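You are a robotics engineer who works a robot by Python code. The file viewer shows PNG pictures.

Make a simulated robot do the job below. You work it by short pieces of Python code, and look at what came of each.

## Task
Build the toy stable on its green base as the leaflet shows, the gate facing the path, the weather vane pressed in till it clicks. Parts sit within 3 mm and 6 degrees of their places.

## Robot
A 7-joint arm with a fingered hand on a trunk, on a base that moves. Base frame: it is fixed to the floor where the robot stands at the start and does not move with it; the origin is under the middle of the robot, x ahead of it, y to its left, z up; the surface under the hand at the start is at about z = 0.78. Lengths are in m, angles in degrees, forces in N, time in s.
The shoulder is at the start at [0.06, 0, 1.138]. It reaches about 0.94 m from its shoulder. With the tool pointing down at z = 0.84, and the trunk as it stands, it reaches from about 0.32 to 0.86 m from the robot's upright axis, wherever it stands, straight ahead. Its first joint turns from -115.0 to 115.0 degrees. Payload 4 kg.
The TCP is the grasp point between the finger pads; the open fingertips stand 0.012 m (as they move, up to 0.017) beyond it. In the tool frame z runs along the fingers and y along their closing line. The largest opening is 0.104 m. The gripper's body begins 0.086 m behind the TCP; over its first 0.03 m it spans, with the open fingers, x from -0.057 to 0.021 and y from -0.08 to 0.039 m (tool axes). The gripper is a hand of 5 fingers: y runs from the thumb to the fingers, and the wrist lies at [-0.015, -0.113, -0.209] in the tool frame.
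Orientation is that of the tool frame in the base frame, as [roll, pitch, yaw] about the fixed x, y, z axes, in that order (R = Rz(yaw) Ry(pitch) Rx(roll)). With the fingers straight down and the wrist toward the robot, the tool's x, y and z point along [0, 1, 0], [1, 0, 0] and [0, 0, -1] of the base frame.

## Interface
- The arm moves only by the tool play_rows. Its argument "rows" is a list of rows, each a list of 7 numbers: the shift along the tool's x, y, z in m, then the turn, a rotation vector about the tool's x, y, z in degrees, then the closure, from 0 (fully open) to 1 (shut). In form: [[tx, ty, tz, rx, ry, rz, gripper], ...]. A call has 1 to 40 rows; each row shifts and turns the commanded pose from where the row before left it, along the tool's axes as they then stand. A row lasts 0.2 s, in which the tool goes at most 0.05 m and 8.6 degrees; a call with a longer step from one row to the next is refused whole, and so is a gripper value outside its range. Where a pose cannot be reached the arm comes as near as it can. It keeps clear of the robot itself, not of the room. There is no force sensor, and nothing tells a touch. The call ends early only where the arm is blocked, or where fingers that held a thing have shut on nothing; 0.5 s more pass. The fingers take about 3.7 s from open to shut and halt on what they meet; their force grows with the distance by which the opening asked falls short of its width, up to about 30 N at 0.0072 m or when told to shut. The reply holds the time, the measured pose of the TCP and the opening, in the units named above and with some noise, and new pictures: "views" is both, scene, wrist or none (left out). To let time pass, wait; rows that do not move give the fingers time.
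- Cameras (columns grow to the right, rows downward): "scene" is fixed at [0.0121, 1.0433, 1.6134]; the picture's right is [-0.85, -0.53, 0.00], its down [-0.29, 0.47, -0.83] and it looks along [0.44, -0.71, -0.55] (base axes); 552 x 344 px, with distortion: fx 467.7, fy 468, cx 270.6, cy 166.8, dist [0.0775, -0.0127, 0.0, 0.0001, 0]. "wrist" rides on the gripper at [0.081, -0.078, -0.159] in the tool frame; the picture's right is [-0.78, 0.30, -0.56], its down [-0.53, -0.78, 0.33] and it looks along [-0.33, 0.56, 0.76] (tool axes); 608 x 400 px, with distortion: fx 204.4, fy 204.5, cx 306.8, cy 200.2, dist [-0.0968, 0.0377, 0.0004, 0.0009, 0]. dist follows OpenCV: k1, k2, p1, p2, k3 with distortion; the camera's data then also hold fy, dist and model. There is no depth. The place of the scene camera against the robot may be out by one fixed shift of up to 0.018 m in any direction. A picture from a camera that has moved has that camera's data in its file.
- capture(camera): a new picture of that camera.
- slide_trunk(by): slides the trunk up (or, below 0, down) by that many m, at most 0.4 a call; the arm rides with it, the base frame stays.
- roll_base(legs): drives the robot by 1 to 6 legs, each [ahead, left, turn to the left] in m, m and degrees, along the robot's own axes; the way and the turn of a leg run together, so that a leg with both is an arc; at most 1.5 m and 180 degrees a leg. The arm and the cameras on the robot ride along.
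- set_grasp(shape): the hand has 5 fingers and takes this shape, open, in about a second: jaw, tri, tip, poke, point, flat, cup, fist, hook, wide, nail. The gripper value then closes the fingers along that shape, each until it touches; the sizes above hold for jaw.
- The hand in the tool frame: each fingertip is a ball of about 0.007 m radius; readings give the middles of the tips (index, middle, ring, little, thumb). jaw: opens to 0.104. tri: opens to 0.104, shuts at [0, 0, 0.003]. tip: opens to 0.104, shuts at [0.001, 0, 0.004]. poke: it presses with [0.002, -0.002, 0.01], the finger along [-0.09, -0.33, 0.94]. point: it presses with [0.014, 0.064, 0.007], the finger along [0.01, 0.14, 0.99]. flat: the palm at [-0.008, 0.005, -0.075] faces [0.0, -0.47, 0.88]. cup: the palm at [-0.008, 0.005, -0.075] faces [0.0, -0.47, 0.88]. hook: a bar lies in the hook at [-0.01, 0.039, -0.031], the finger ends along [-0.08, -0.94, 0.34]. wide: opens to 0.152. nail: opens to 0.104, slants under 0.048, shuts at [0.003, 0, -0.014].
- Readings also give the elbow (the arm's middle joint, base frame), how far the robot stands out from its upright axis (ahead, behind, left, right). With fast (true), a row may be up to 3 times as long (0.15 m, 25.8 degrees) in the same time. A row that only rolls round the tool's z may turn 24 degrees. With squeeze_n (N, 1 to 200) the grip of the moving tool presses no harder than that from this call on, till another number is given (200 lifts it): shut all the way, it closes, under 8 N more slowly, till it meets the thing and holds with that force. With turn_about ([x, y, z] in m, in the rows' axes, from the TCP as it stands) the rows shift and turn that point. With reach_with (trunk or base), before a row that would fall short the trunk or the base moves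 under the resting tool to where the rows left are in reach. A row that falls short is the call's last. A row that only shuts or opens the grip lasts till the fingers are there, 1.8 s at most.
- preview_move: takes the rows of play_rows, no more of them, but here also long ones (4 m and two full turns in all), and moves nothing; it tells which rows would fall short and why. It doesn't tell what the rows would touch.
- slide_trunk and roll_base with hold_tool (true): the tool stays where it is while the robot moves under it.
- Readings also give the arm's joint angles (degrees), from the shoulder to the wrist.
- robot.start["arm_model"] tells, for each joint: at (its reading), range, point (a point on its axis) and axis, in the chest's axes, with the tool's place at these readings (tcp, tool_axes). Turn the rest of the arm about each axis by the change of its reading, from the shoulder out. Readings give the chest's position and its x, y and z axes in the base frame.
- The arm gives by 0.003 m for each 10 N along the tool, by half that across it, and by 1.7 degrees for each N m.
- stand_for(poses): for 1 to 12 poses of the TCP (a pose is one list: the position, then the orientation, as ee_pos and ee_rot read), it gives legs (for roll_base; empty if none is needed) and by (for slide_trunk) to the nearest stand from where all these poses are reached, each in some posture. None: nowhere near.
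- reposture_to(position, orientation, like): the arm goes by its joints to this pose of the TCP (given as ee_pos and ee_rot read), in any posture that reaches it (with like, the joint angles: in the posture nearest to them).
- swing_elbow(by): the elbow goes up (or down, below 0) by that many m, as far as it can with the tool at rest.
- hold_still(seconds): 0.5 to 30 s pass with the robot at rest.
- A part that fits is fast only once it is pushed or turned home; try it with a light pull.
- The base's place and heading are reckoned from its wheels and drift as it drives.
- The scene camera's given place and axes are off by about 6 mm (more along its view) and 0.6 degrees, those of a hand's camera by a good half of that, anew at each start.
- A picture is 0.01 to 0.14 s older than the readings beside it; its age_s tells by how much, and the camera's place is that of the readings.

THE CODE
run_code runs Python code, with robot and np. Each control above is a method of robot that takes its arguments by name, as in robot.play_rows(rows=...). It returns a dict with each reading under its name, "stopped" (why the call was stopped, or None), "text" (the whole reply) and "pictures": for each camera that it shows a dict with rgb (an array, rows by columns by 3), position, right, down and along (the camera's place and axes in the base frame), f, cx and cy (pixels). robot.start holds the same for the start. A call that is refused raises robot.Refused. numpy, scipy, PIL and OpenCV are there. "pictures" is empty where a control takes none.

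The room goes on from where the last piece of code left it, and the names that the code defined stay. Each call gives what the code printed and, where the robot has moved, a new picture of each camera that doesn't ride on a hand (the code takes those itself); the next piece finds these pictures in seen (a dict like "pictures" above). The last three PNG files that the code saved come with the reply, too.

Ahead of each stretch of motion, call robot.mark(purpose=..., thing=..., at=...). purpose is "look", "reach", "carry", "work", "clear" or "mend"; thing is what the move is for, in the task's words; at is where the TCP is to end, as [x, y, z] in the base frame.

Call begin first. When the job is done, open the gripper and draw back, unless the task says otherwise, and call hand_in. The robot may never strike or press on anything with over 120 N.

Request:
begin()

```text
The code runs in /workdir/runs/start0.
time: 0.0
ee_pos: [0.4696, -0.2067, 1.0173]
ee_rot: [-179.9, 0.0, 90.0]
width: 0.1038
shape: jaw
fingertips: [[0.0059, 0.0583, 0.0034], [-0.0118, 0.0589, 0.0042], [-0.0277, 0.0591, 0.0007], [-0.0427, 0.0574, -0.0192], [-0.0008, -0.0581, 0.0022]]
joint angles: [88.2, 32.1, 63.3, 115.9, -24.5, 17.5, -15.7]
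elbow: [0.0666, -0.1867, 1.4353]
trunk travel left (down, up): [-0.718, 0.272]
robot x, y, heading: [-0.0006, -0.0004, -0.2]
stands out: [0.545, 0.276, 0.276, 0.277]
chest position: [0.0062, -0.0069, 1.1378]
chest axes: [[1.0, 0.0, -0.006], [0.0, 1.0, 0.0057], [0.006, -0.0057, 1.0]]
at 0 s; pictures: scene
```

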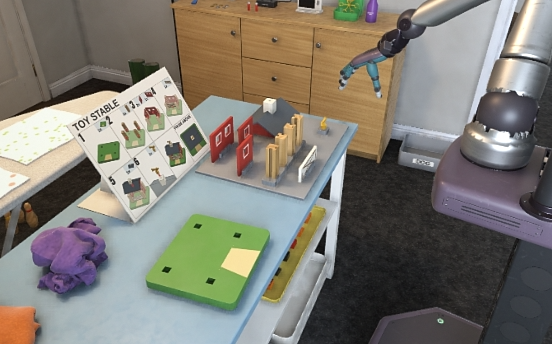

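```python
from PIL import Image
import cv2, json
print(robot.start.keys())
print(robot.start['arm_model'])
r=robot.capture(camera='scene'); S0=r['pictures']['scene']
r=robot.capture(camera='wrist'); W0=r['pictures']['wrist']
print(r['text'])
print({k:v for k,v in S0.items() if k!='rgb'});print({k:v for k,v in W0.items() if k!='rgb'})
Image.fromarray(S0['rgb']).resize((1656,1032),Image.LANCZOS).save('s0.png')
Image.fromarray(W0['rgb']).resize((1824,1200),Image.LANCZOS).save('w0.png')
```

```text
dict_keys(['stopped', 'text', 'time', 'ee_pos', 'ee_rot', 'width', 'shape', 'fingertips', 'joint angles', 'elbow', 'trunk travel left (down, up)', 'robot x, y, heading', 'stands out', 'chest position', 'chest axes', 'pictures', 'arm_model'])
{'at': [88.17, 32.08, 63.33, 115.91, -24.51, 17.48, -15.72], 'range': [[-112.0, 112.0], [-18.0, 155.0], [-147.0, 147.0], [2.0, 152.0], [-164.0, 164.0], [-115.0, 115.0], [-172.0, 172.0]], 'point': [[0.0537, 0.0059, -0.1003], [0.0531, 0.0065, -0.0003], [0.0544, -0.0488, 0.089], [0.0573, -0.1776, 0.2973], [0.1481, -0.1874, 0.2325], [0.341, -0.2083, 0.0946], [0.3836, -0.2089, 0.0391]], 'axis': [[0.006, -0.0057, -1.0], [0.9995, 0.032, 0.0058], [0.0119, -0.526, 0.8504], [0.4215, 0.7738, 0.4727], [0.8104, -0.0876, -0.5792], [0.2148, 0.9643, 0.1547], [0.6094, -0.0086, -0.7928]], 'slides': [False, False, False, False, False, False, False], 'tcp': [0.4564, -0.1955, -0.1137], 'tool_axes': [[-0.0001, 0.9999, -0.0109], [1.0, 0.0002, 0.0095], [0.0095, -0.0109, -0.9999]]}
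taken
{'position': array([0.0121, 1.0433, 1.6134]), 'right': array([-0.8508, -0.5256,  0.    ]), 'down': array([-0.2901,  0.4696, -0.8339]), 'along': array([ 0.4383, -0.7094, -0.5519]), 'f': 467.7, 'cx': 270.6, 'cy': 166.8, 'fy': 468.0, 'dist': array([ 0.0775, -0.0127,  0.    ,  0.0001,  0.    ]), 'model': 'radial', 'age_s': 0.034}
{'position': array([ 0.3909, -0.1258,  1.1768]), 'right': array([ 0.2958, -0.7762,  0.5567]), 'down': array([-0.7777, -0.5342, -0.3315]), 'along': array([ 0.5548, -0.3348, -0.7616]), 'f': 204.4, 'cx': 306.8, 'cy': 200.2, 'fy': 204.5, 'dist': array([-0.0968,  0.0377,  0.0004,  0.0009,  0.    ]), 'model': 'radial', 'age_s': 0.025}
at 0 s; pictures: s0.png, w0.png
```

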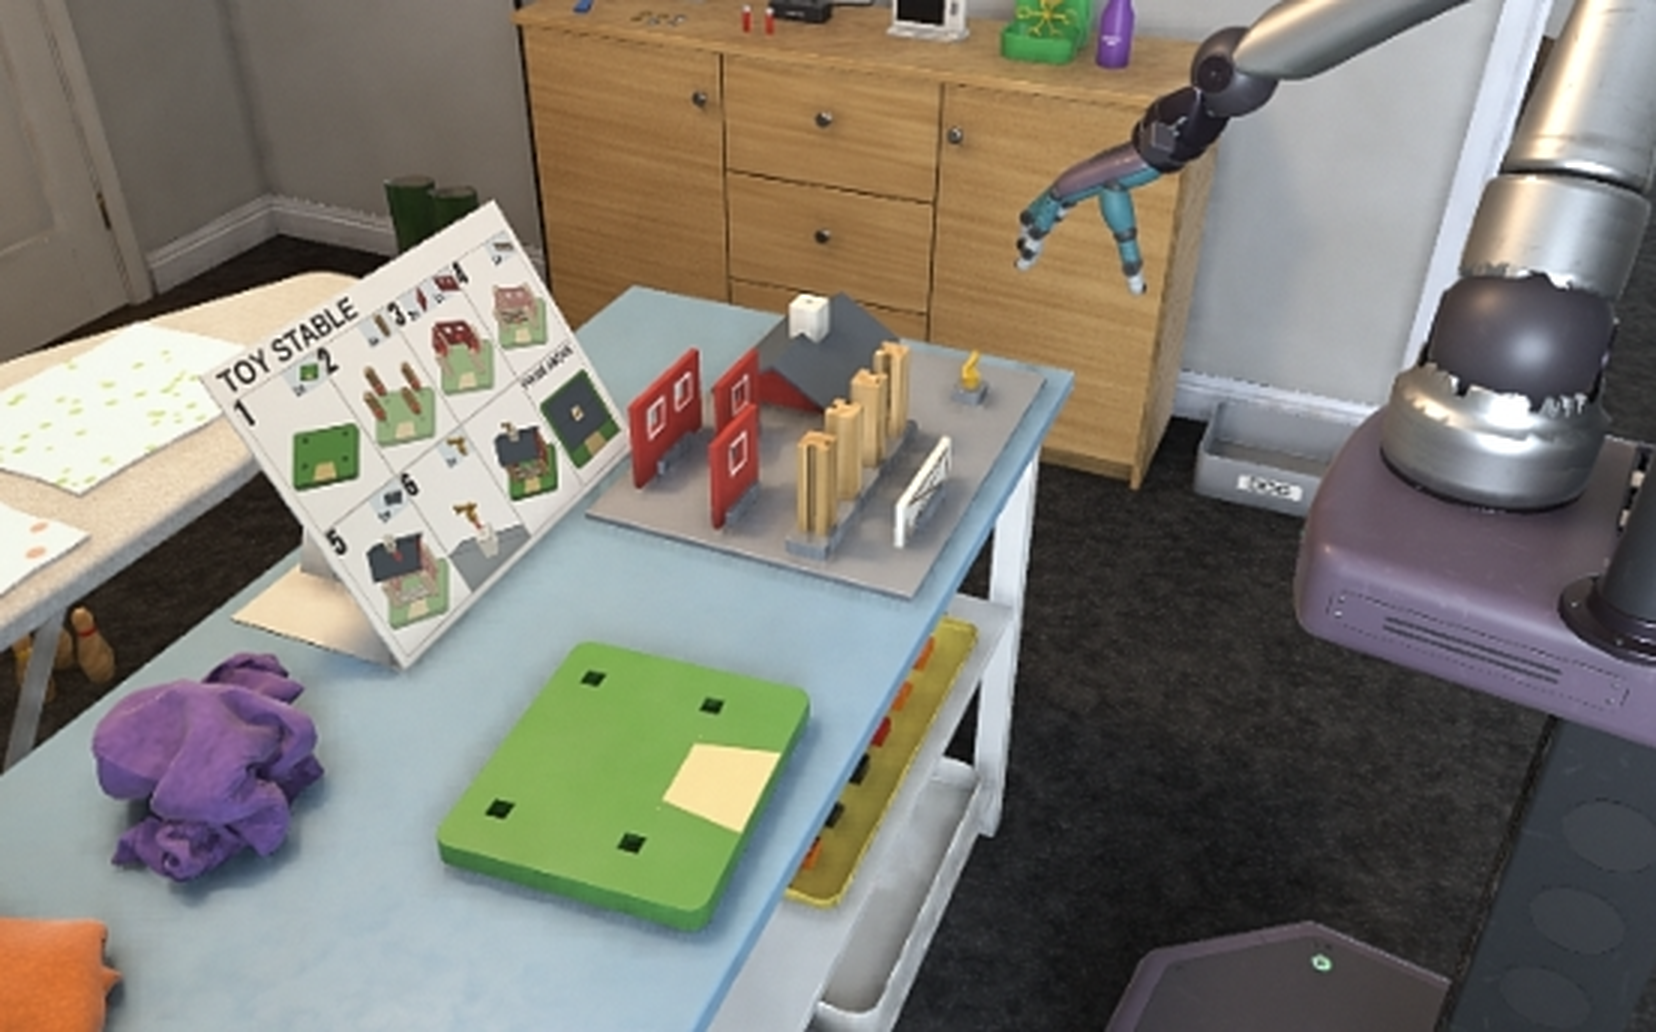

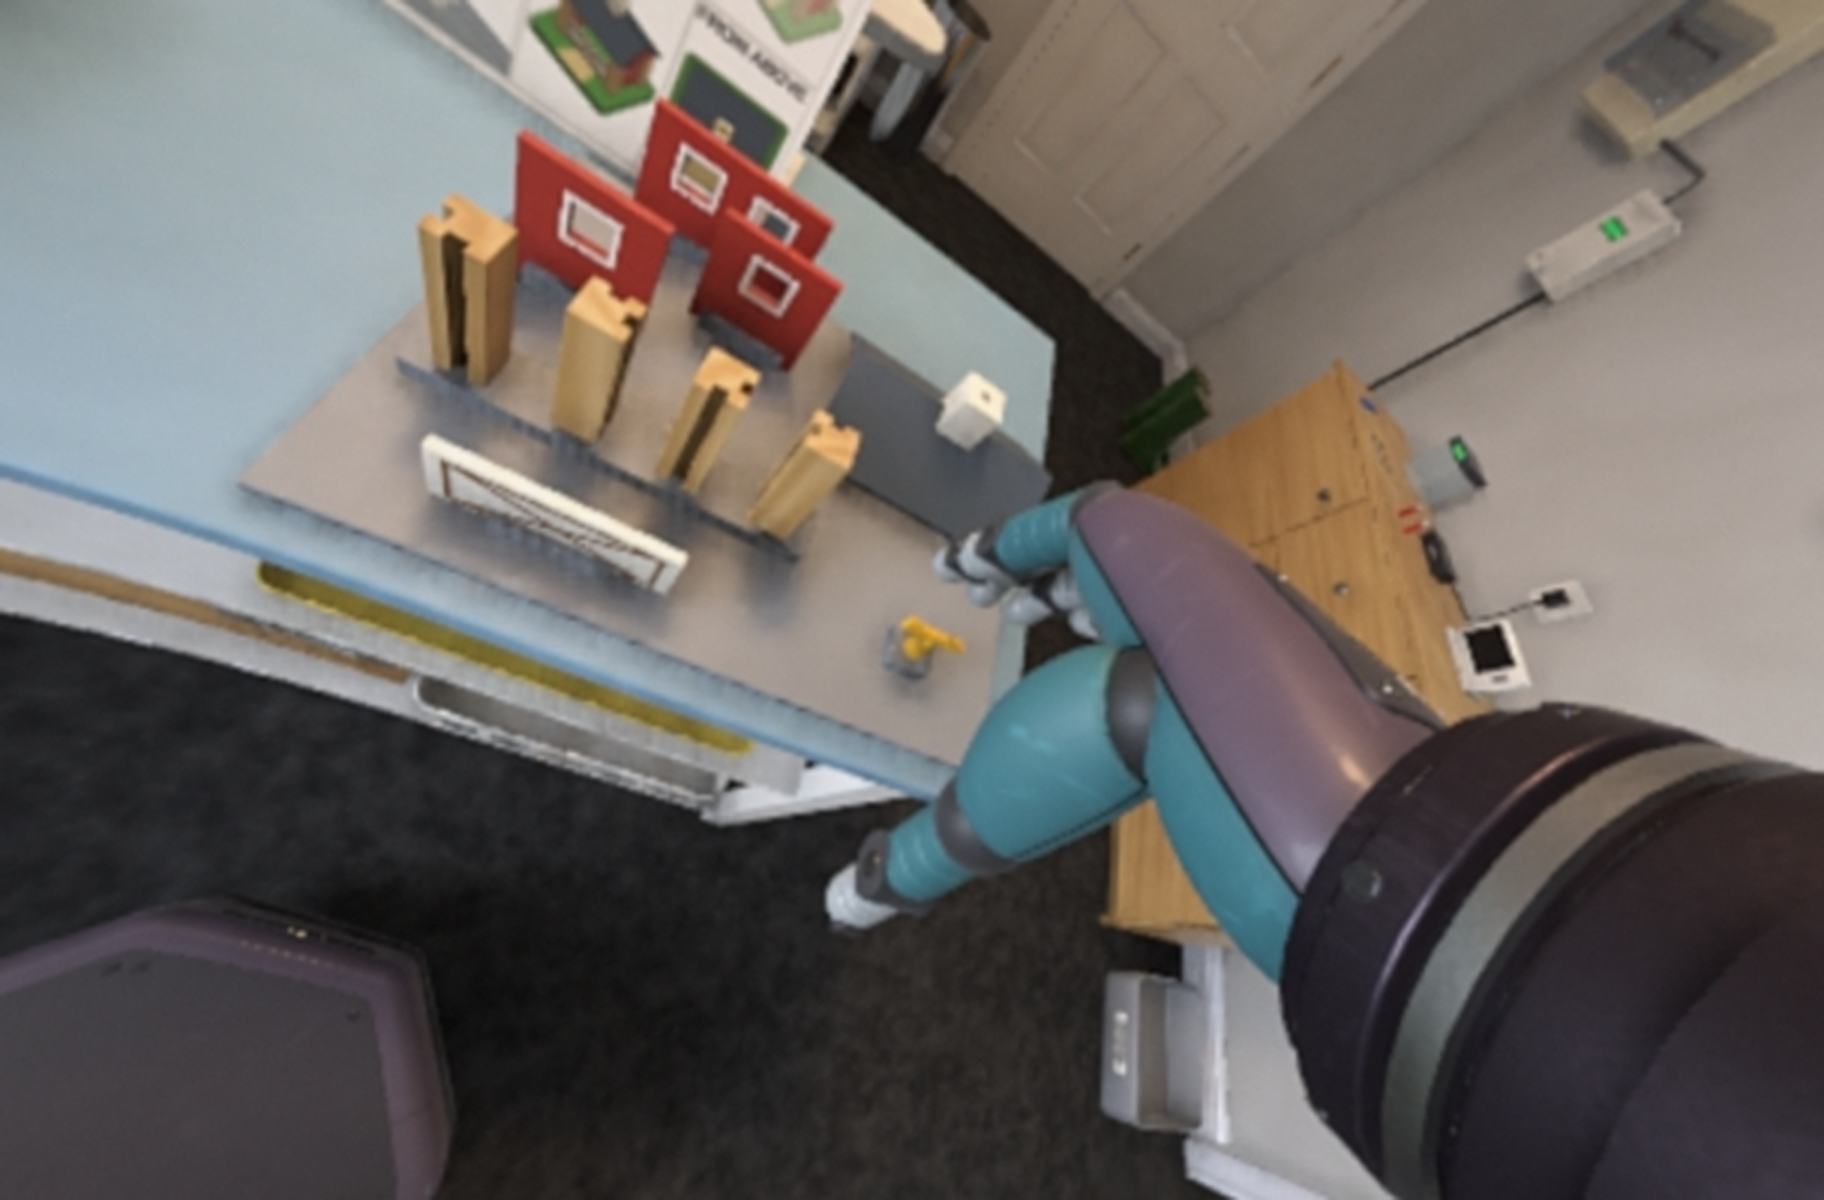

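```python
from scipy.spatial.transform import Rotation as Rot
from scipy.optimize import least_squares
def cap(cam,n=8):
    ims=[];P=[]
    for i in range(n):
        p=robot.capture(camera=cam)['pictures'][cam]; ims.append(p['rgb'].astype(np.float32)); P.append(p)
    q=dict(P[-1]); q['rgb']=np.mean(ims,0)
    for k in ['position','right','down','along']:
        q[k]=np.mean([np.array(p[k],float) for p in P],0)
    q['sd']=float(np.std(ims,0).mean())
    return q
def crop(p,x0,y0,x1,y1,s,name,grid=0,pts=None,lines=None,gain=1.0):
    im=np.clip(p['rgb']*gain,0,255).astype(np.float32)
    M=np.array([[s,0,-(x0-0.5)*s-0.5+0],[0,s,-(y0-0.5)*s-0.5+0]],float)
    o=cv2.warpAffine(im,M,(int((x1-x0)*s),int((y1-y0)*s)),flags=cv2.INTER_CUBIC)
    o=np.ascontiguousarray(np.clip(o,0,255).astype(np.uint8))
    f=lambda u,v:(int(round(((u-x0+0.5)*s-0.5)*16)),int(round(((v-y0+0.5)*s-0.5)*16)))
    if grid:
        for u in range((x0//grid+1)*grid,x1,grid):
            a=f(u,y0)[0]//16; cv2.line(o,(a,0),(a,8),(255,255,0),1); cv2.putText(o,str(u),(a-12,22),0,0.4,(255,255,0),1)
            for v in range((y0//grid+1)*grid,y1,grid):
                b=f(u,v)[1]//16; cv2.circle(o,(a,b),1,(0,255,255),-1)
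        for v in range((y0//grid+1)*grid,y1,grid):
            a=f(x0,v)[1]//16; cv2.line(o,(0,a),(8,a),(255,255,0),1); cv2.putText(o,str(v),(10,a+4),0,0.4,(255,255,0),1)
    if pts is not None:
        for q in pts: cv2.circle(o,f(*q),32,(255,0,255),-1,cv2.LINE_AA,4)
    if lines is not None:
        for a,b in lines: cv2.line(o,f(*a),f(*b),(0,255,255),1,cv2.LINE_AA,4)
    if name: Image.fromarray(o).save(name)
    return o
S0=cap('scene',24); W0=cap('wrist',24)
print(S0['sd'],W0['sd'],W0['position'])
crop(S0,60,60,220,230,8,'a.png')
crop(S0,190,85,360,205,9,'b.png',10)
crop(W0,120,20,360,240,6,'c.png',10)
```

```text
0.7462800145149231 4.507194995880127 [ 0.3909 -0.1258  1.1768]
at 0 s; pictures: a.png, b.png, c.png
```

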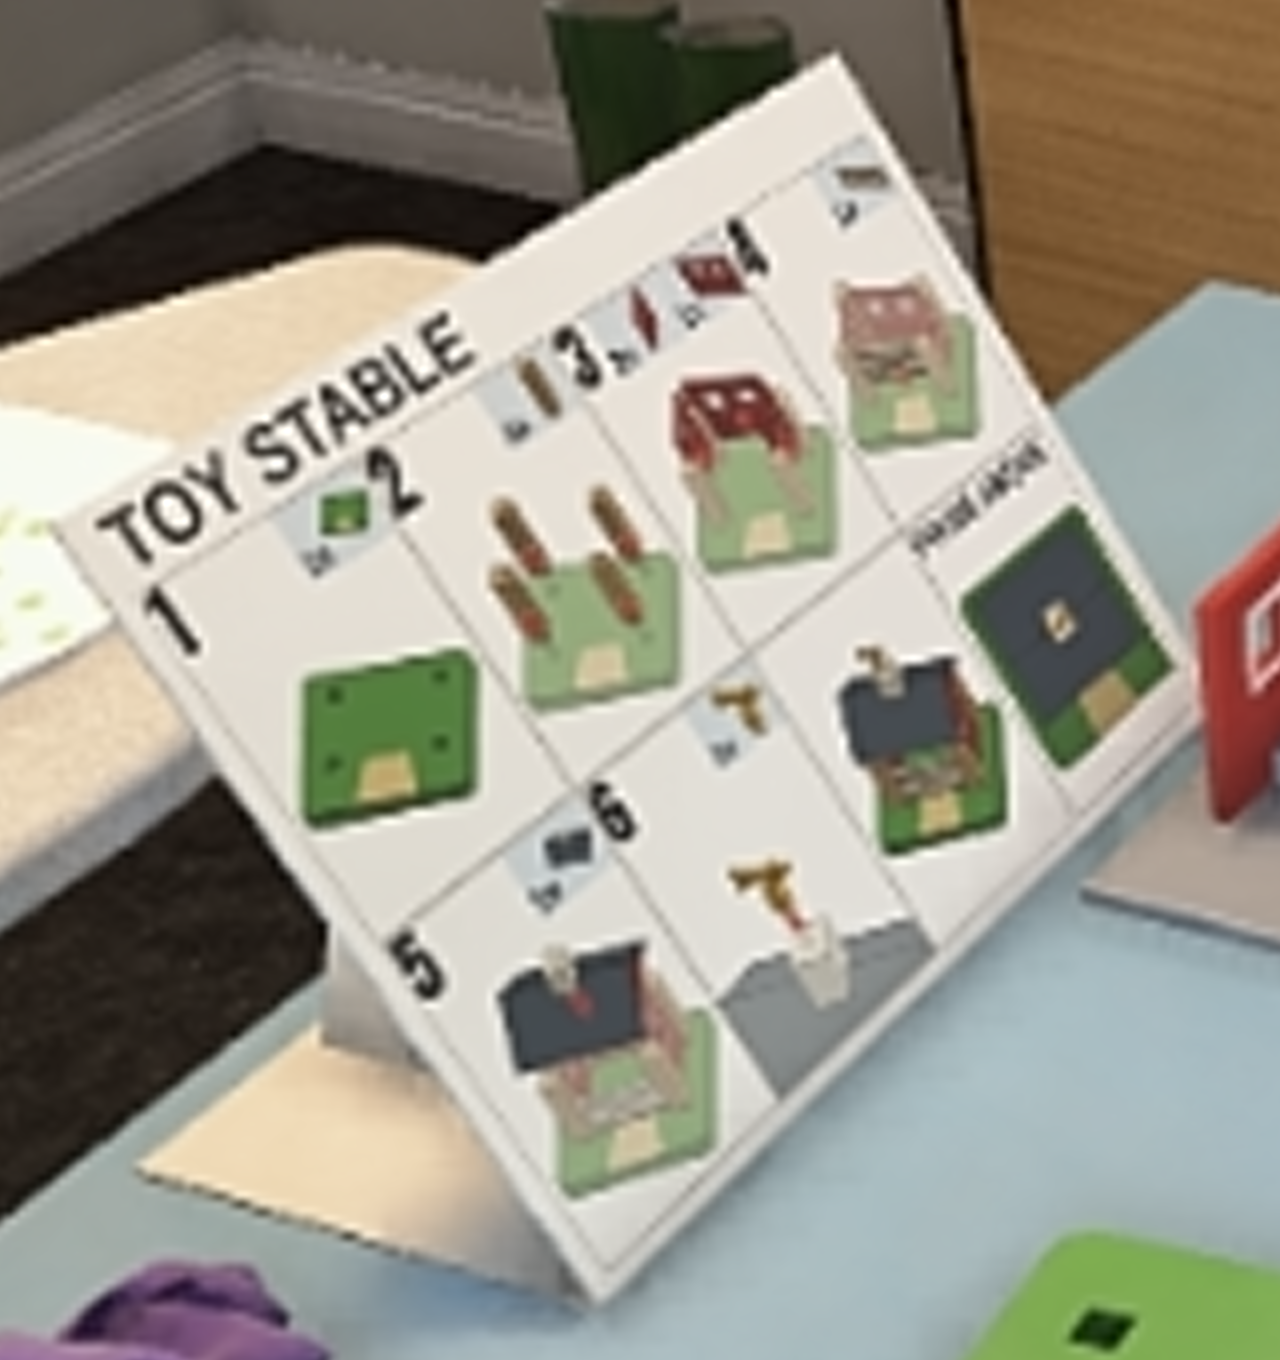

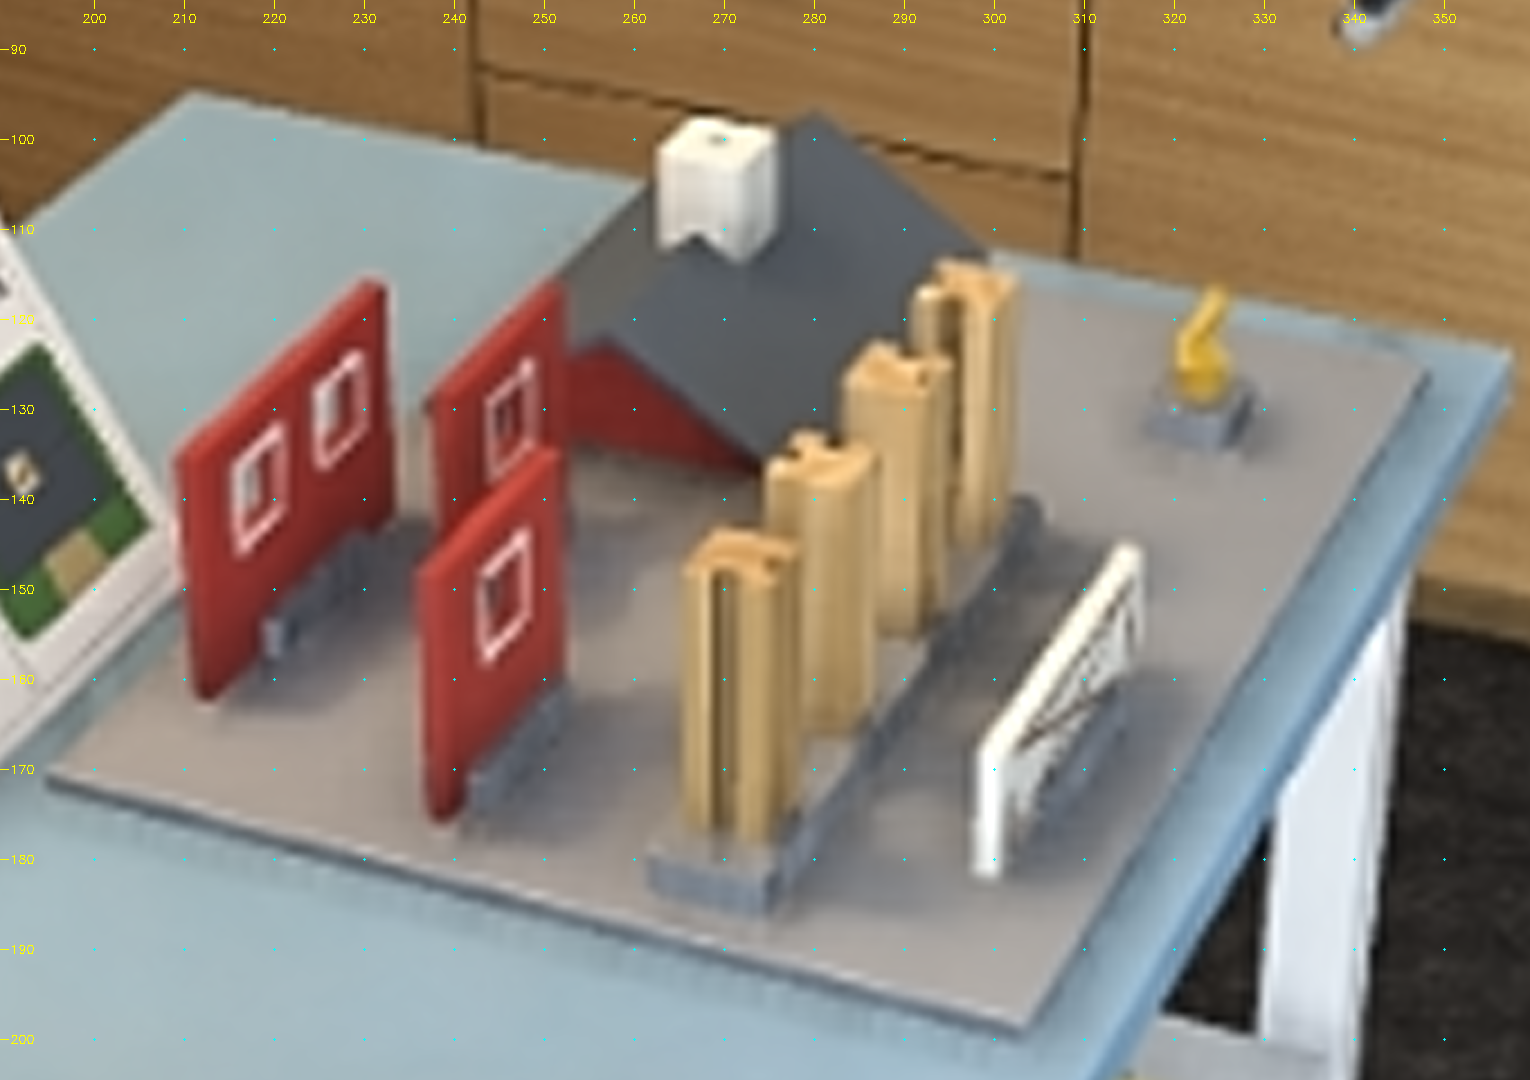

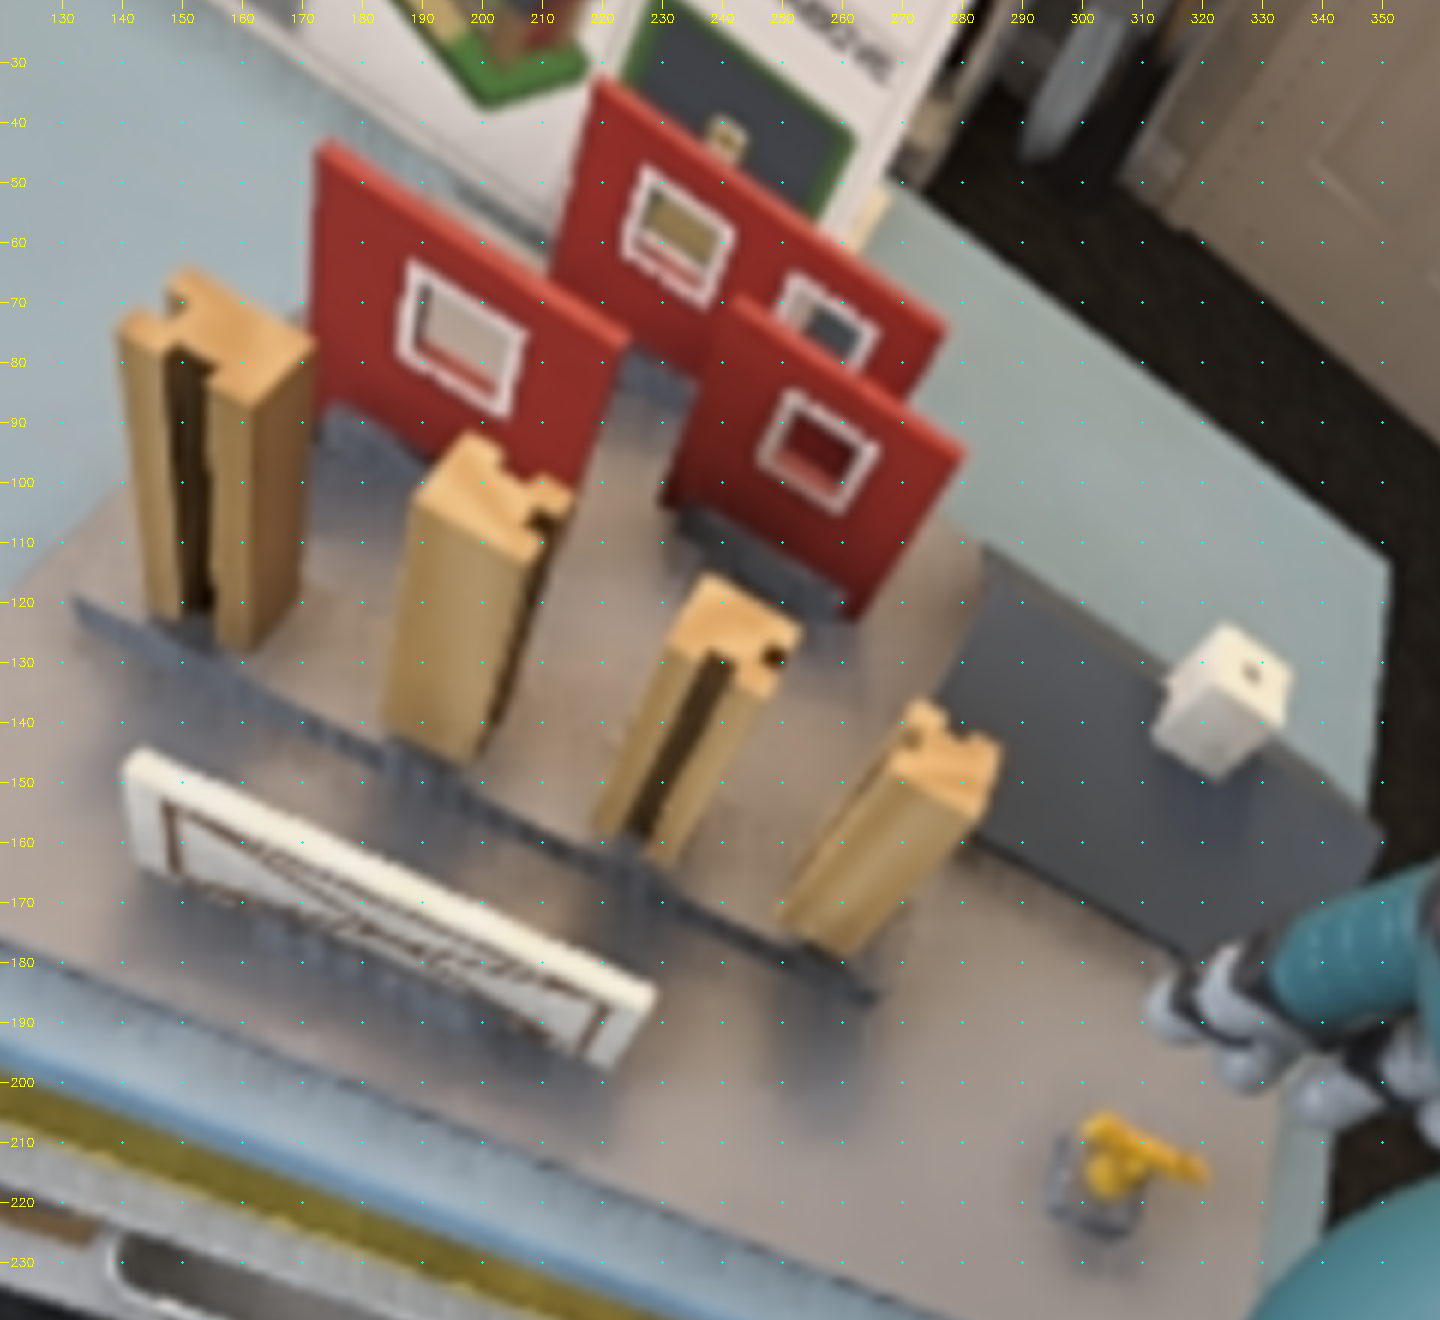

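```python
def Kof(p): return np.array([[p['f'],0,p['cx']],[0,p['fy'],p['cy']],[0,0,1.]])
def Rof(p):
    R=np.array([p['right'],p['down'],p['along']],float).T
    U,_,Vt=np.linalg.svd(R); return U@Vt
def ray(p,uv):
    uv=np.array(uv,float).reshape(-1,1,2)
    n=cv2.undistortPointsIter(uv,Kof(p),np.array(p['dist'],float),None,None,(3,60,1e-10)).reshape(-1,2)
    d=np.c_[n,np.ones(len(n))]@Rof(p).T
    return d/np.linalg.norm(d,axis=1)[:,None]
def proj(p,X):
    X=np.array(X,float).reshape(-1,3); c=(X-p['position'])@Rof(p)
    x=c[:,0]/c[:,2]; y=c[:,1]/c[:,2]; k1,k2,p1,p2,k3=p['dist']; r2=x*x+y*y
    g=1+k1*r2+k2*r2*r2+k3*r2**3
    xd=x*g+2*p1*x*y+p2*(r2+2*x*x); yd=y*g+p1*(r2+2*y*y)+2*p2*x*y
    return np.c_[p['f']*xd+p['cx'],p['fy']*yd+p['cy']]
def onz(p,uv,z):
    d=ray(p,uv); t=(z-p['position'][2])/d[:,2]; return p['position']+d*t[:,None]
def tri(obs):
    A=np.zeros((3,3));b=np.zeros(3)
    for p,uv in obs:
        d=ray(p,uv)[0]; M=np.eye(3)-np.outer(d,d); A+=M; b+=M@p['position']
    X=np.linalg.solve(A,b)
    return X,[np.round(proj(p,X)[0]-uv,1) for p,uv in obs]
np.set_printoptions(precision=4,suppress=True,linewidth=150)
pairs={'tray_nl':((303,198.5),(80,161)),'table_fr':((211,94.5),(351.3,113.5)),'cup hole':((269.2,100),(328.2,131.7)),
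'w1 top l':((236.5,148),(173.5,43.5)),'w1 top r':((250.3,134.3),(224,76)),'w2 top l':((237.5,129),(243,69)),'w2 top r':((251.3,115.5),(280,95)),
'w3 top l':((209.7,135.5),(219.5,32.5)),'w3 top r':((231.2,115.7),(277,74)),'gate l':((299.3,168),(141.5,145.5)),'gate r':((315,145),(227.5,186.5)),
'vane tip':((325,116.5),(320.5,215.5))}
for k,(a,b) in pairs.items(): print(k,*tri([(S0,a),(W0,b)]))
crop(S0,135,205,280,320,10,'a.png',10)
# leaflet rectified
src=np.float32([[66,125],[164,66],[214,143],[134.5,223]]); dst=np.float32([[0,0],[1600,0],[1600,1100],[0,1100]])
o=cv2.warpPerspective(S0['rgb'],cv2.getPerspectiveTransform(src,dst),(1600,1100),flags=cv2.INTER_CUBIC)
Image.fromarray(np.clip(o,0,255).astype(np.uint8)).save('b.png')
```

```text
tray_nl [0.4977 0.0748 0.7878] [array([0.7, 0.4]), array([ 0.9, -1.4])]
table_fr [ 1.1613 -0.3482  0.7842] [array([0.3, 1.2]), array([ 1. , -0.8])]
cup hole [ 0.81   -0.2421  0.8909] [array([0.5, 1.2]), array([ 1.4, -1.3])]
w1 top l [0.719  0.0863 0.8906] [array([0.9, 1.4]), array([ 1.5, -2.5])]
w1 top r [ 0.731  -0.0036  0.8915] [array([0.6, 0.9]), array([ 1.1, -1.5])]
w2 top l [ 0.7876 -0.0144  0.8888] [array([0.5, 0.9]), array([ 1. , -1.3])]
w2 top r [ 0.7936 -0.1038  0.8946] [array([0.6, 1.3]), array([ 1.4, -1.6])]
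w3 top l [0.834  0.068  0.8896] [array([0.7, 1.3]), array([ 1.3, -1.9])]
w3 top r [ 0.8513 -0.0697  0.8928] [array([0.6, 1.3]), array([ 1.4, -1.6])]
gate l [0.5451 0.0152 0.8433] [array([0.6, 0.4]), array([ 0.7, -1.2])]
gate r [ 0.5634 -0.1229  0.8463] [array([0.7, 0.5]), array([ 0.7, -1.5])]
vane tip [ 0.6225 -0.3147  0.8466] [array([0.7, 0.6]), array([ 0.7, -1.3])]
at 0 s; pictures: a.png, b.png
```

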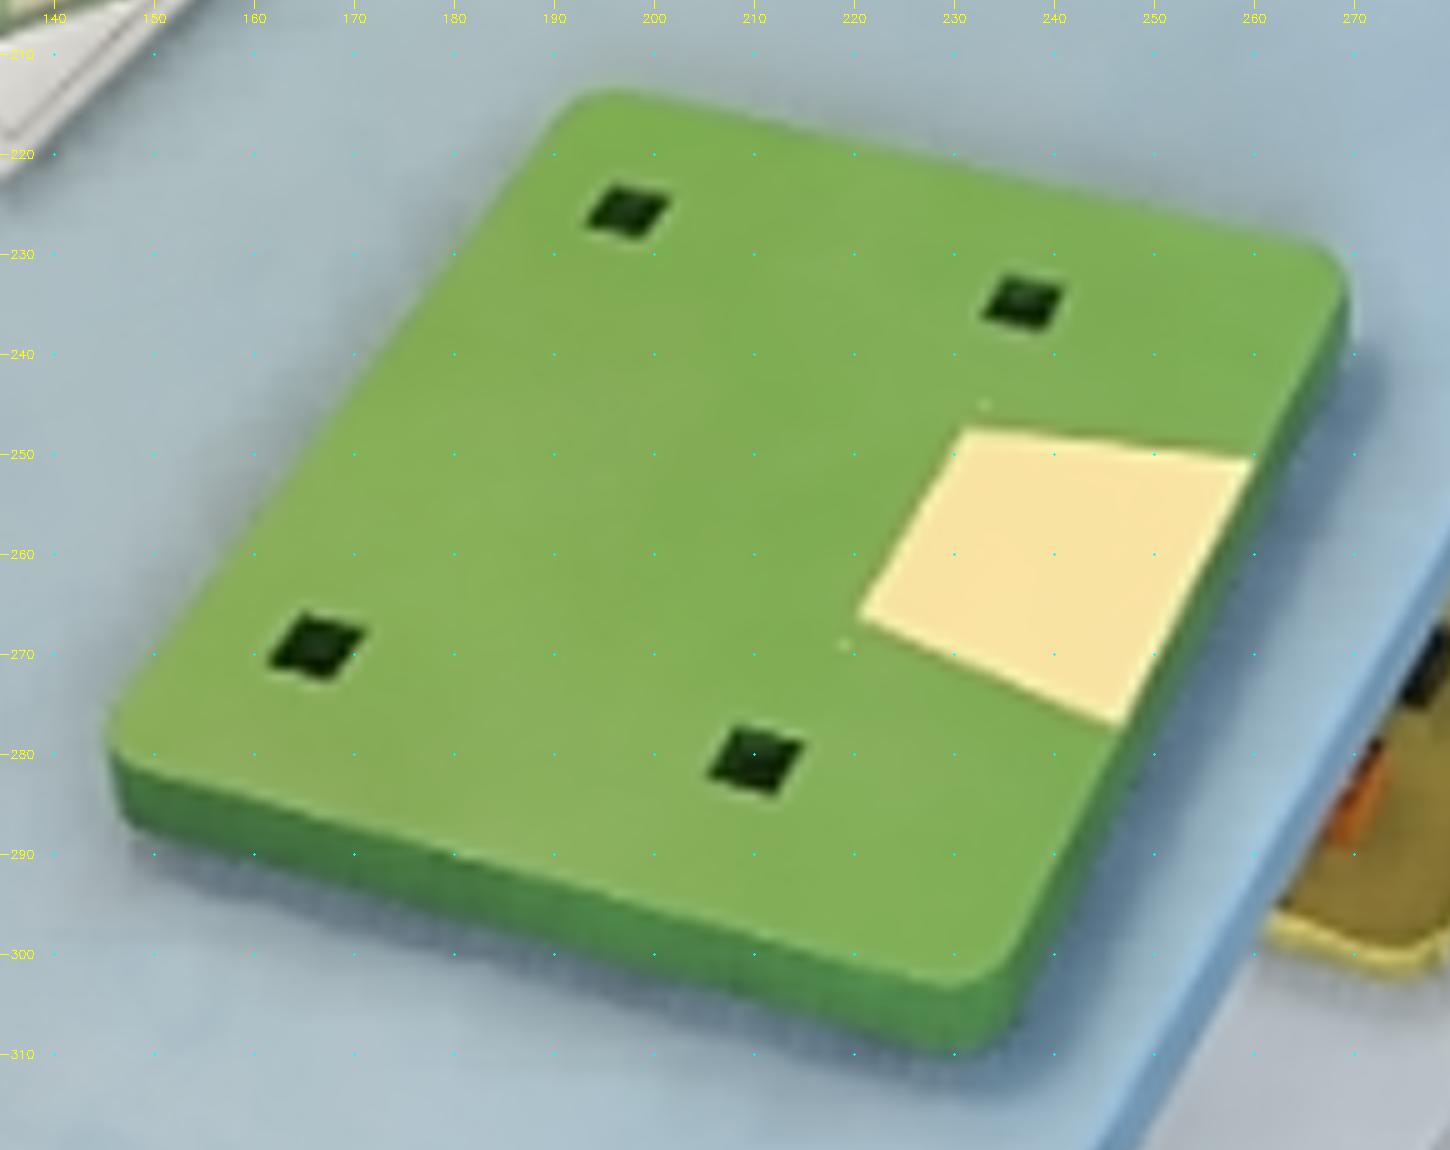

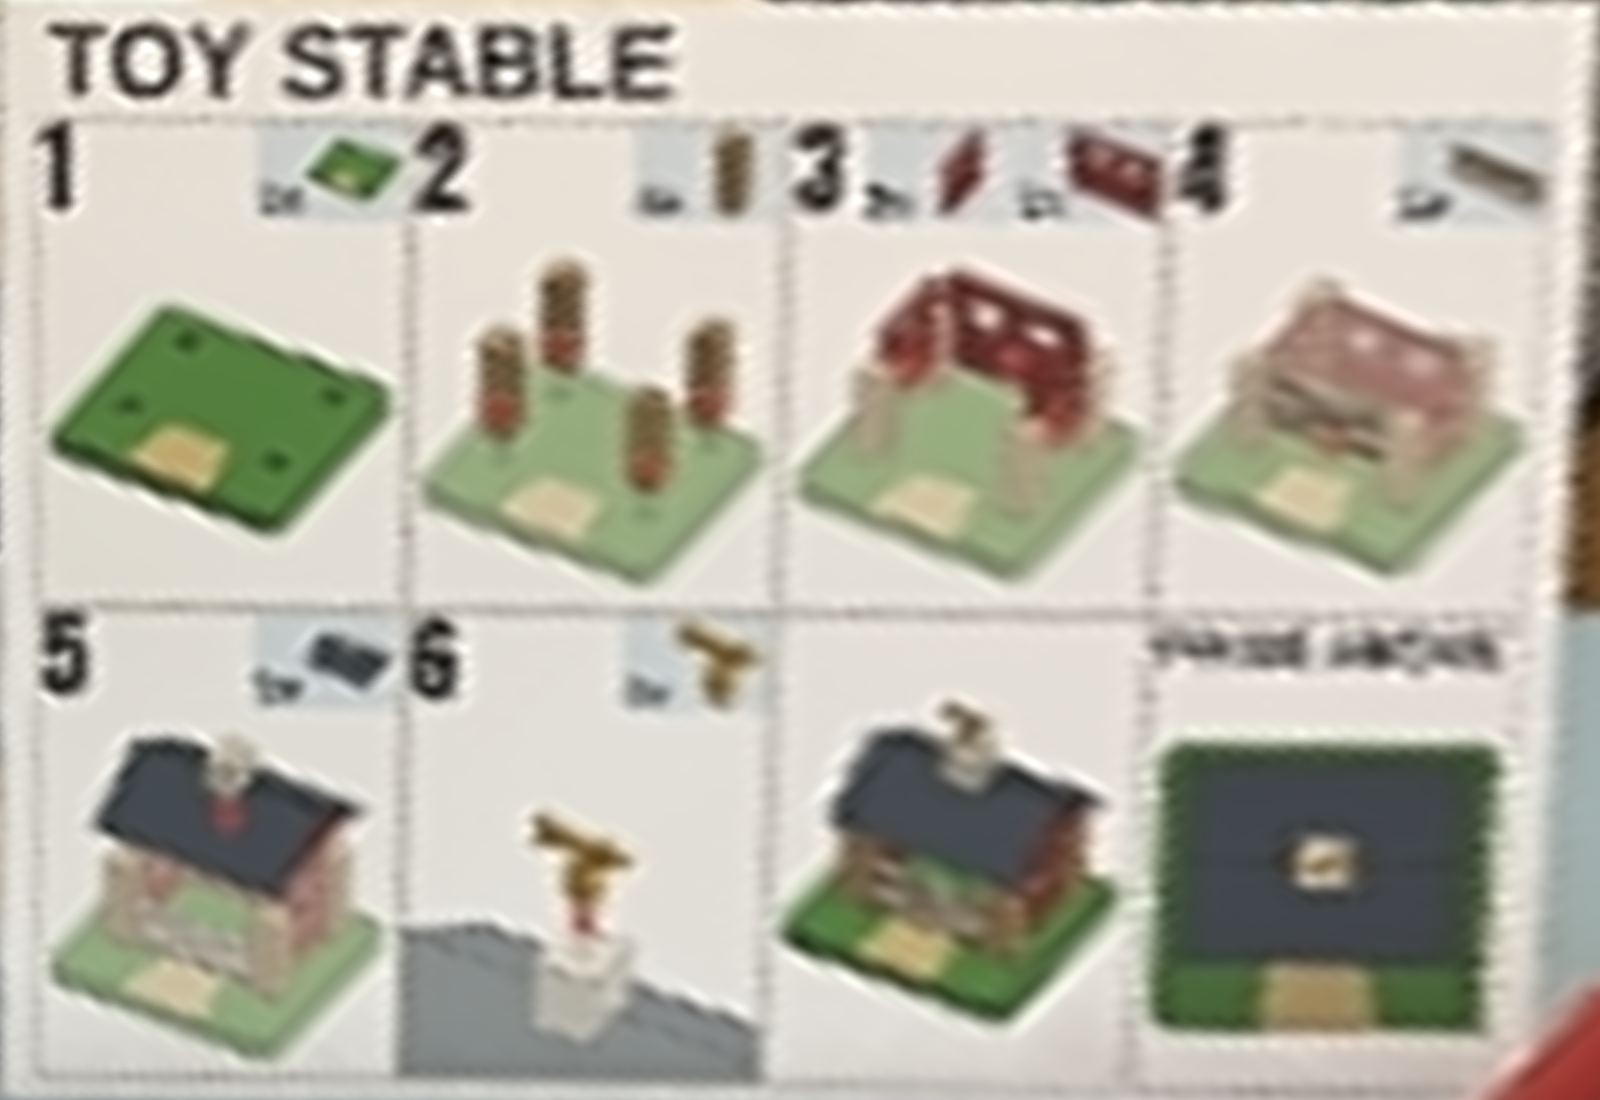

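```python
holes_uv={'FR':(197.3,225.7),'NR':(237,234.9),'FL':(166.3,269.3),'NL':(210.1,280.6)}
for z in (0.80,0.805):
    H={k:onz(S0,v,z)[0] for k,v in holes_uv.items()}; print(H)
    print(np.linalg.norm(H['FR']-H['NR']),np.linalg.norm(H['FL']-H['NL']),np.linalg.norm(H['FR']-H['FL']),np.linalg.norm(H['NR']-H['NL']))
    d=H['FL']-H['FR']+H['NL']-H['NR']; print(np.degrees(np.arctan2(-d[0],d[1]))); d=H['FL']+H['FR']-H['NL']-H['NR']; print(np.degrees(np.arctan2(d[1],d[0])))
print(onz(S0,[(205.2,282.2),(208.4,277),(215.2,278.8),(212.1,284.2)],0.803))
for k,(a,b) in {'p1':((272,146),(155.5,76)),'p2':((281,135.7),(202,102.3)),'p3':((289.2,125.3),(242.3,125.2)),'p4':((296.8,116.3),(277,146))}.items(): print(k,*tri([(S0,a),(W0,b)]))
print(onz(W0,[(139,74),(151,64),(172.5,77),(161.5,87)],0.893))
st=robot.start
def pose(r): return np.array(r['ee_pos'],float),Rot.from_euler('xyz',r['ee_rot'],degrees=True).as_matrix()
p,R=pose(st); tips=p+np.array(st['fingertips'])@R.T
crop(S0,325,40,405,110,14,'a.png',10,pts=proj(S0,tips))
crop(W0,260,150,400,320,7,'b.png',10,pts=proj(W0,np.r_[tips,[p]]))
```

```text
{'FR': array([0.6747, 0.3392, 0.8   ]), 'NR': array([0.5646, 0.3139, 0.8   ]), 'FL': array([0.6373, 0.4987, 0.8   ]), 'NL': array([0.5276, 0.4731, 0.8   ])}
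0.11293378664863839 0.11261528790101222 0.1638499116881548 0.16342056124663462
13.138482491189581
13.03677166858145
{'FR': array([0.6706, 0.3435, 0.805 ]), 'NR': array([0.5612, 0.3184, 0.805 ]), 'FL': array([0.6334, 0.502 , 0.805 ]), 'NL': array([0.5244, 0.4766, 0.805 ])}
0.11223957846909191 0.11192303754509256 0.162842720197571 0.16241600898915576
13.138482491189595
13.036771668581427
[[0.5323 0.4848 0.803 ]
 [0.5358 0.4686 0.803 ]
 [0.5191 0.4648 0.803 ]
 [0.5152 0.4813 0.803 ]]
p1 [0.6204 0.0456 0.9088] [array([1. , 1.1]), array([ 1.5, -2.5])]
p2 [ 0.6301 -0.0207  0.9091] [array([0.7, 0.8]), array([ 1.1, -1.7])]
p3 [ 0.6399 -0.0876  0.9108] [array([0.7, 0.8]), array([ 1.2, -1.7])]
p4 [ 0.6493 -0.1535  0.9105] [array([0.6, 0.8]), array([ 1.2, -1.6])]
[[0.6132 0.0666 0.893 ]
 [0.6421 0.0707 0.893 ]
 [0.6467 0.0403 0.893 ]
 [0.6176 0.037  0.893 ]]
at 0 s; pictures: a.png, b.png
```

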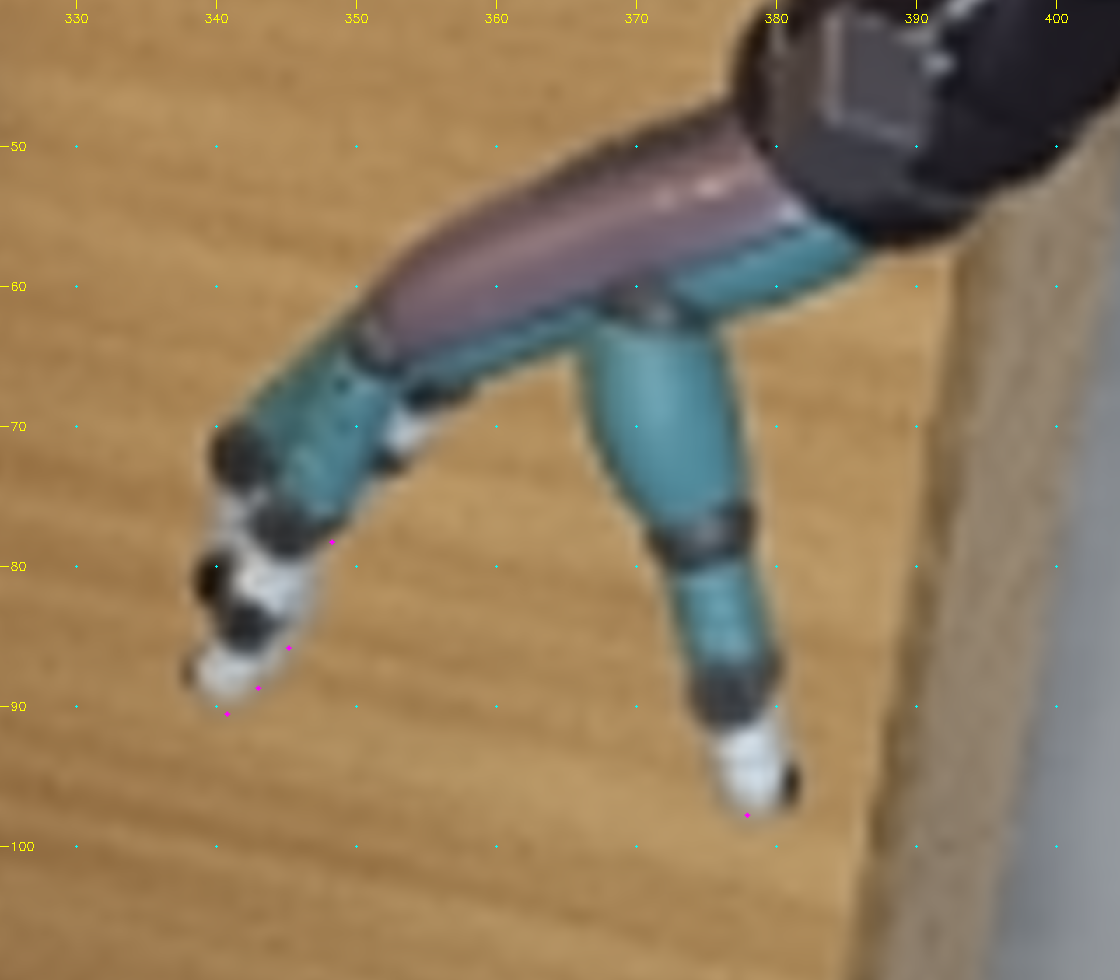

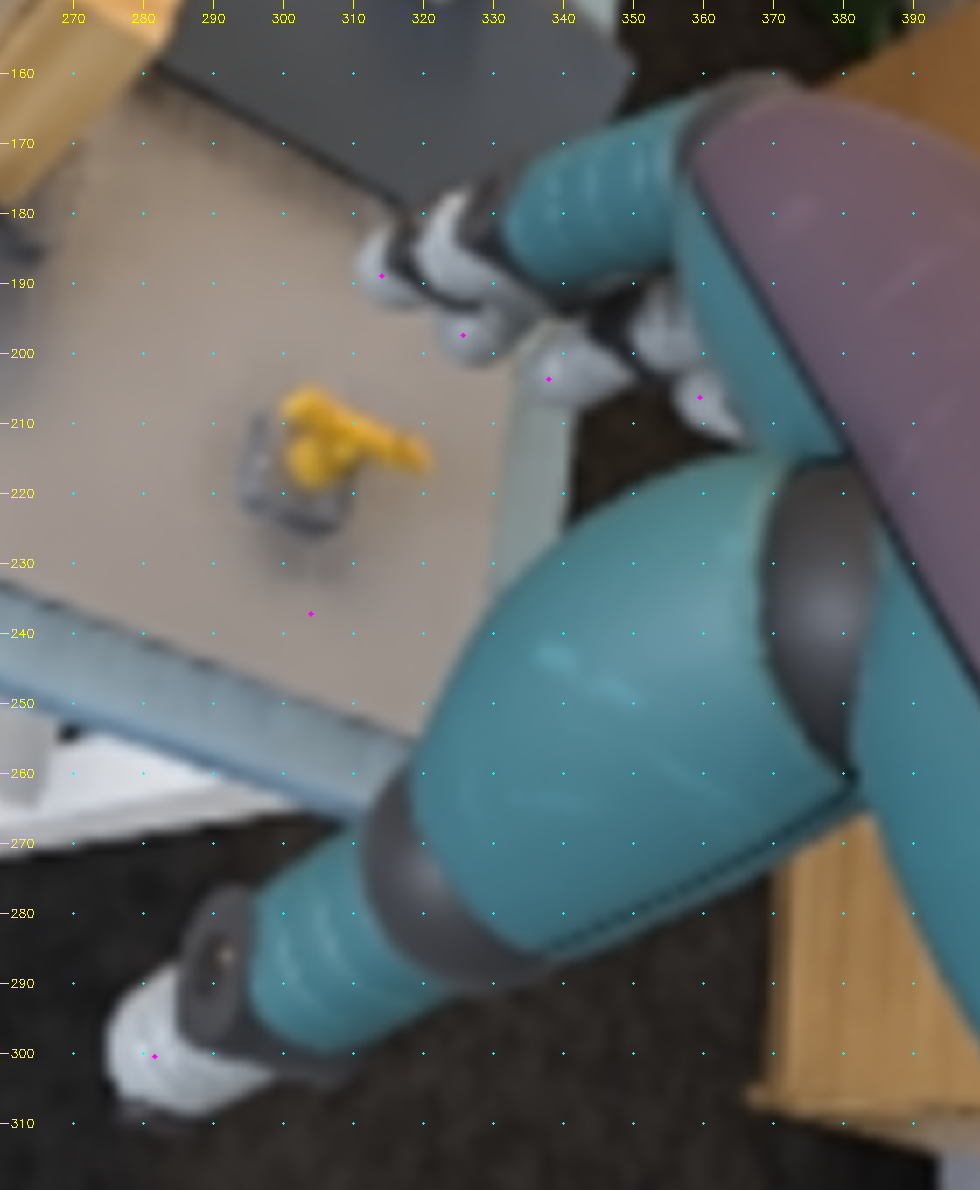

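```python
for i in range(3):
    r=robot.capture(camera='wrist'); q=r['pictures']['wrist']; print(r.keys(),repr(q['position'].tolist()),q['right'].tolist(),q['along'].tolist())
def P6(x,y,z,yaw): return [x,y,z,180,0,90+yaw]
poses=[P6(0.62,0.046,0.89,8.3),P6(0.635,0.50,0.89,13),P6(0.635,0.50,1.03,13),P6(0.843,0,0.875,8.3),P6(0.843,0,1.03,8.3),P6(0.81,-0.242,0.875,8.3),P6(0.81,-0.242,1.05,8.3),P6(0.58,0.49,0.89,103),P6(0.58,0.49,1.03,103),P6(0.615,0.33,0.89,103),P6(0.615,0.33,1.03,103),P6(0.62,-0.3,0.83,8)]
print(robot.stand_for(poses=poses)['text'])
def Rdown(yaw): return Rot.from_euler('xyz',[180,0,90+yaw],degrees=True).as_matrix()
def rows_from(p,R,targets):
    rows=[]
    for (q,Q,g) in targets:
        rows.append(list(R.T@(np.array(q)-p))+list(Rot.from_matrix(R.T@Q).as_rotvec(degrees=True))+[g]); p=np.array(q,float);R=Q
    return [[float(v) for v in r] for r in rows]
p,R=pose(robot.start)
for ps in poses:
    rows=rows_from(p,R,[([ps[0],ps[1],1.03],Rdown(ps[5]-90),0),(ps[:3],Rdown(ps[5]-90),0)])
    r=robot.preview_move(rows=rows); print(ps,r['text'])
print(r.keys())
```

```text
dict_keys(['stopped', 'text', 'taken', 'pictures']) [0.3909, -0.1258, 1.1768] [0.2958, -0.7762, 0.5567] [0.5548, -0.3348, -0.7616]
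dict_keys(['stopped', 'text', 'taken', 'pictures']) [0.3909, -0.1258, 1.1768] [0.2958, -0.7762, 0.5567] [0.5548, -0.3348, -0.7616]
dict_keys(['stopped', 'text', 'taken', 'pictures']) [0.3909, -0.1258, 1.1768] [0.2958, -0.7762, 0.5567] [0.5548, -0.3348, -0.7616]
legs: [[0.15, 0.0, 0.0]]
by: 0.0
[0.62, 0.046, 0.89, 180, 0, 98.3] every row is in reach
fingertips at the last pose, as now bent (base frame): [[0.674, 0.061, 0.887], [0.677, 0.044, 0.886], [0.68, 0.027, 0.89], [0.68, 0.012, 0.909], [0.559, 0.038, 0.888]]
[0.635, 0.5, 0.89, 180, 0, 103] every row is in reach
fingertips at the last pose, as now bent (base frame): [[0.687, 0.52, 0.887], [0.692, 0.503, 0.886], [0.696, 0.487, 0.89], [0.698, 0.472, 0.909], [0.575, 0.487, 0.888]]
[0.635, 0.5, 1.03, 180, 0, 103] every row is in reach
fingertips at the last pose, as now bent (base frame): [[0.688, 0.52, 1.027], [0.692, 0.503, 1.026], [0.696, 0.487, 1.03], [0.698, 0.472, 1.049], [0.575, 0.487, 1.028]]
[0.843, 0, 0.875, 180, 0, 98.3] every row is in reach
fingertips at the last pose, as now bent (base frame): [[0.897, 0.015, 0.872], [0.9, -0.002, 0.871], [0.903, -0.018, 0.875], [0.903, -0.034, 0.894], [0.782, -0.008, 0.873]]
[0.843, 0, 1.03, 180, 0, 98.3] every row is in reach
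fingertips at the last pose, as now bent (base frame): [[0.897, 0.015, 1.027], [0.9, -0.002, 1.026], [0.903, -0.018, 1.03], [0.903, -0.034, 1.049], [0.782, -0.008, 1.028]]
[0.81, -0.242, 0.875, 180, 0, 98.3] every row is in reach
fingertips at the last pose, as now bent (base frame): [[0.864, -0.227, 0.872], [0.867, -0.244, 0.871], [0.87, -0.261, 0.875], [0.87, -0.276, 0.894], [0.749, -0.25, 0.873]]
[0.81, -0.242, 1.05, 180, 0, 98.3] every row is in reach
fingertips at the last pose, as now bent (base frame): [[0.864, -0.227, 1.047], [0.867, -0.244, 1.046], [0.87, -0.26, 1.05], [0.87, -0.275, 1.069], [0.749, -0.25, 1.048]]
[0.58, 0.49, 0.89, 180, 0, 193] every row is in reach
fingertips at the last pose, as now bent (base frame): [[0.558, 0.546, 0.887], [0.575, 0.551, 0.886], [0.591, 0.554, 0.89], [0.606, 0.556, 0.909], [0.591, 0.433, 0.888]]
[0.58, 0.49, 1.03, 180, 0, 193] every row is in reach
fingertips at the last pose, as now bent (base frame): [[0.558, 0.546, 1.027], [0.575, 0.551, 1.026], [0.591, 0.555, 1.03], [0.606, 0.556, 1.049], [0.591, 0.433, 1.028]]
[0.615, 0.33, 0.89, 180, 0, 193] every row is in reach
fingertips at the last pose, as now bent (base frame): [[0.593, 0.386, 0.887], [0.61, 0.391, 0.886], [0.626, 0.394, 0.89], [0.641, 0.396, 0.909], [0.626, 0.273, 0.888]]
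[0.615, 0.33, 1.03, 180, 0, 193] every row is in reach
fingertips at the last pose, as now bent (base frame): [[0.593, 0.386, 1.027], [0.61, 0.391, 1.026], [0.626, 0.395, 1.03], [0.641, 0.396, 1.049], [0.626, 0.273, 1.028]]
[0.62, -0.3, 0.83, 180, 0, 98] every row is in reach
fingertips at the last pose, as now bent (base frame): [[0.674, -0.285, 0.827], [0.677, -0.302, 0.826], [0.68, -0.319, 0.83], [0.68, -0.334, 0.849], [0.559, -0.308, 0.828]]
dict_keys(['stopped', 'text', 'every row is in reach', 'fingertips at the last pose, as now bent (base frame)', 'pictures'])
at 0 s; pictures: scene
```

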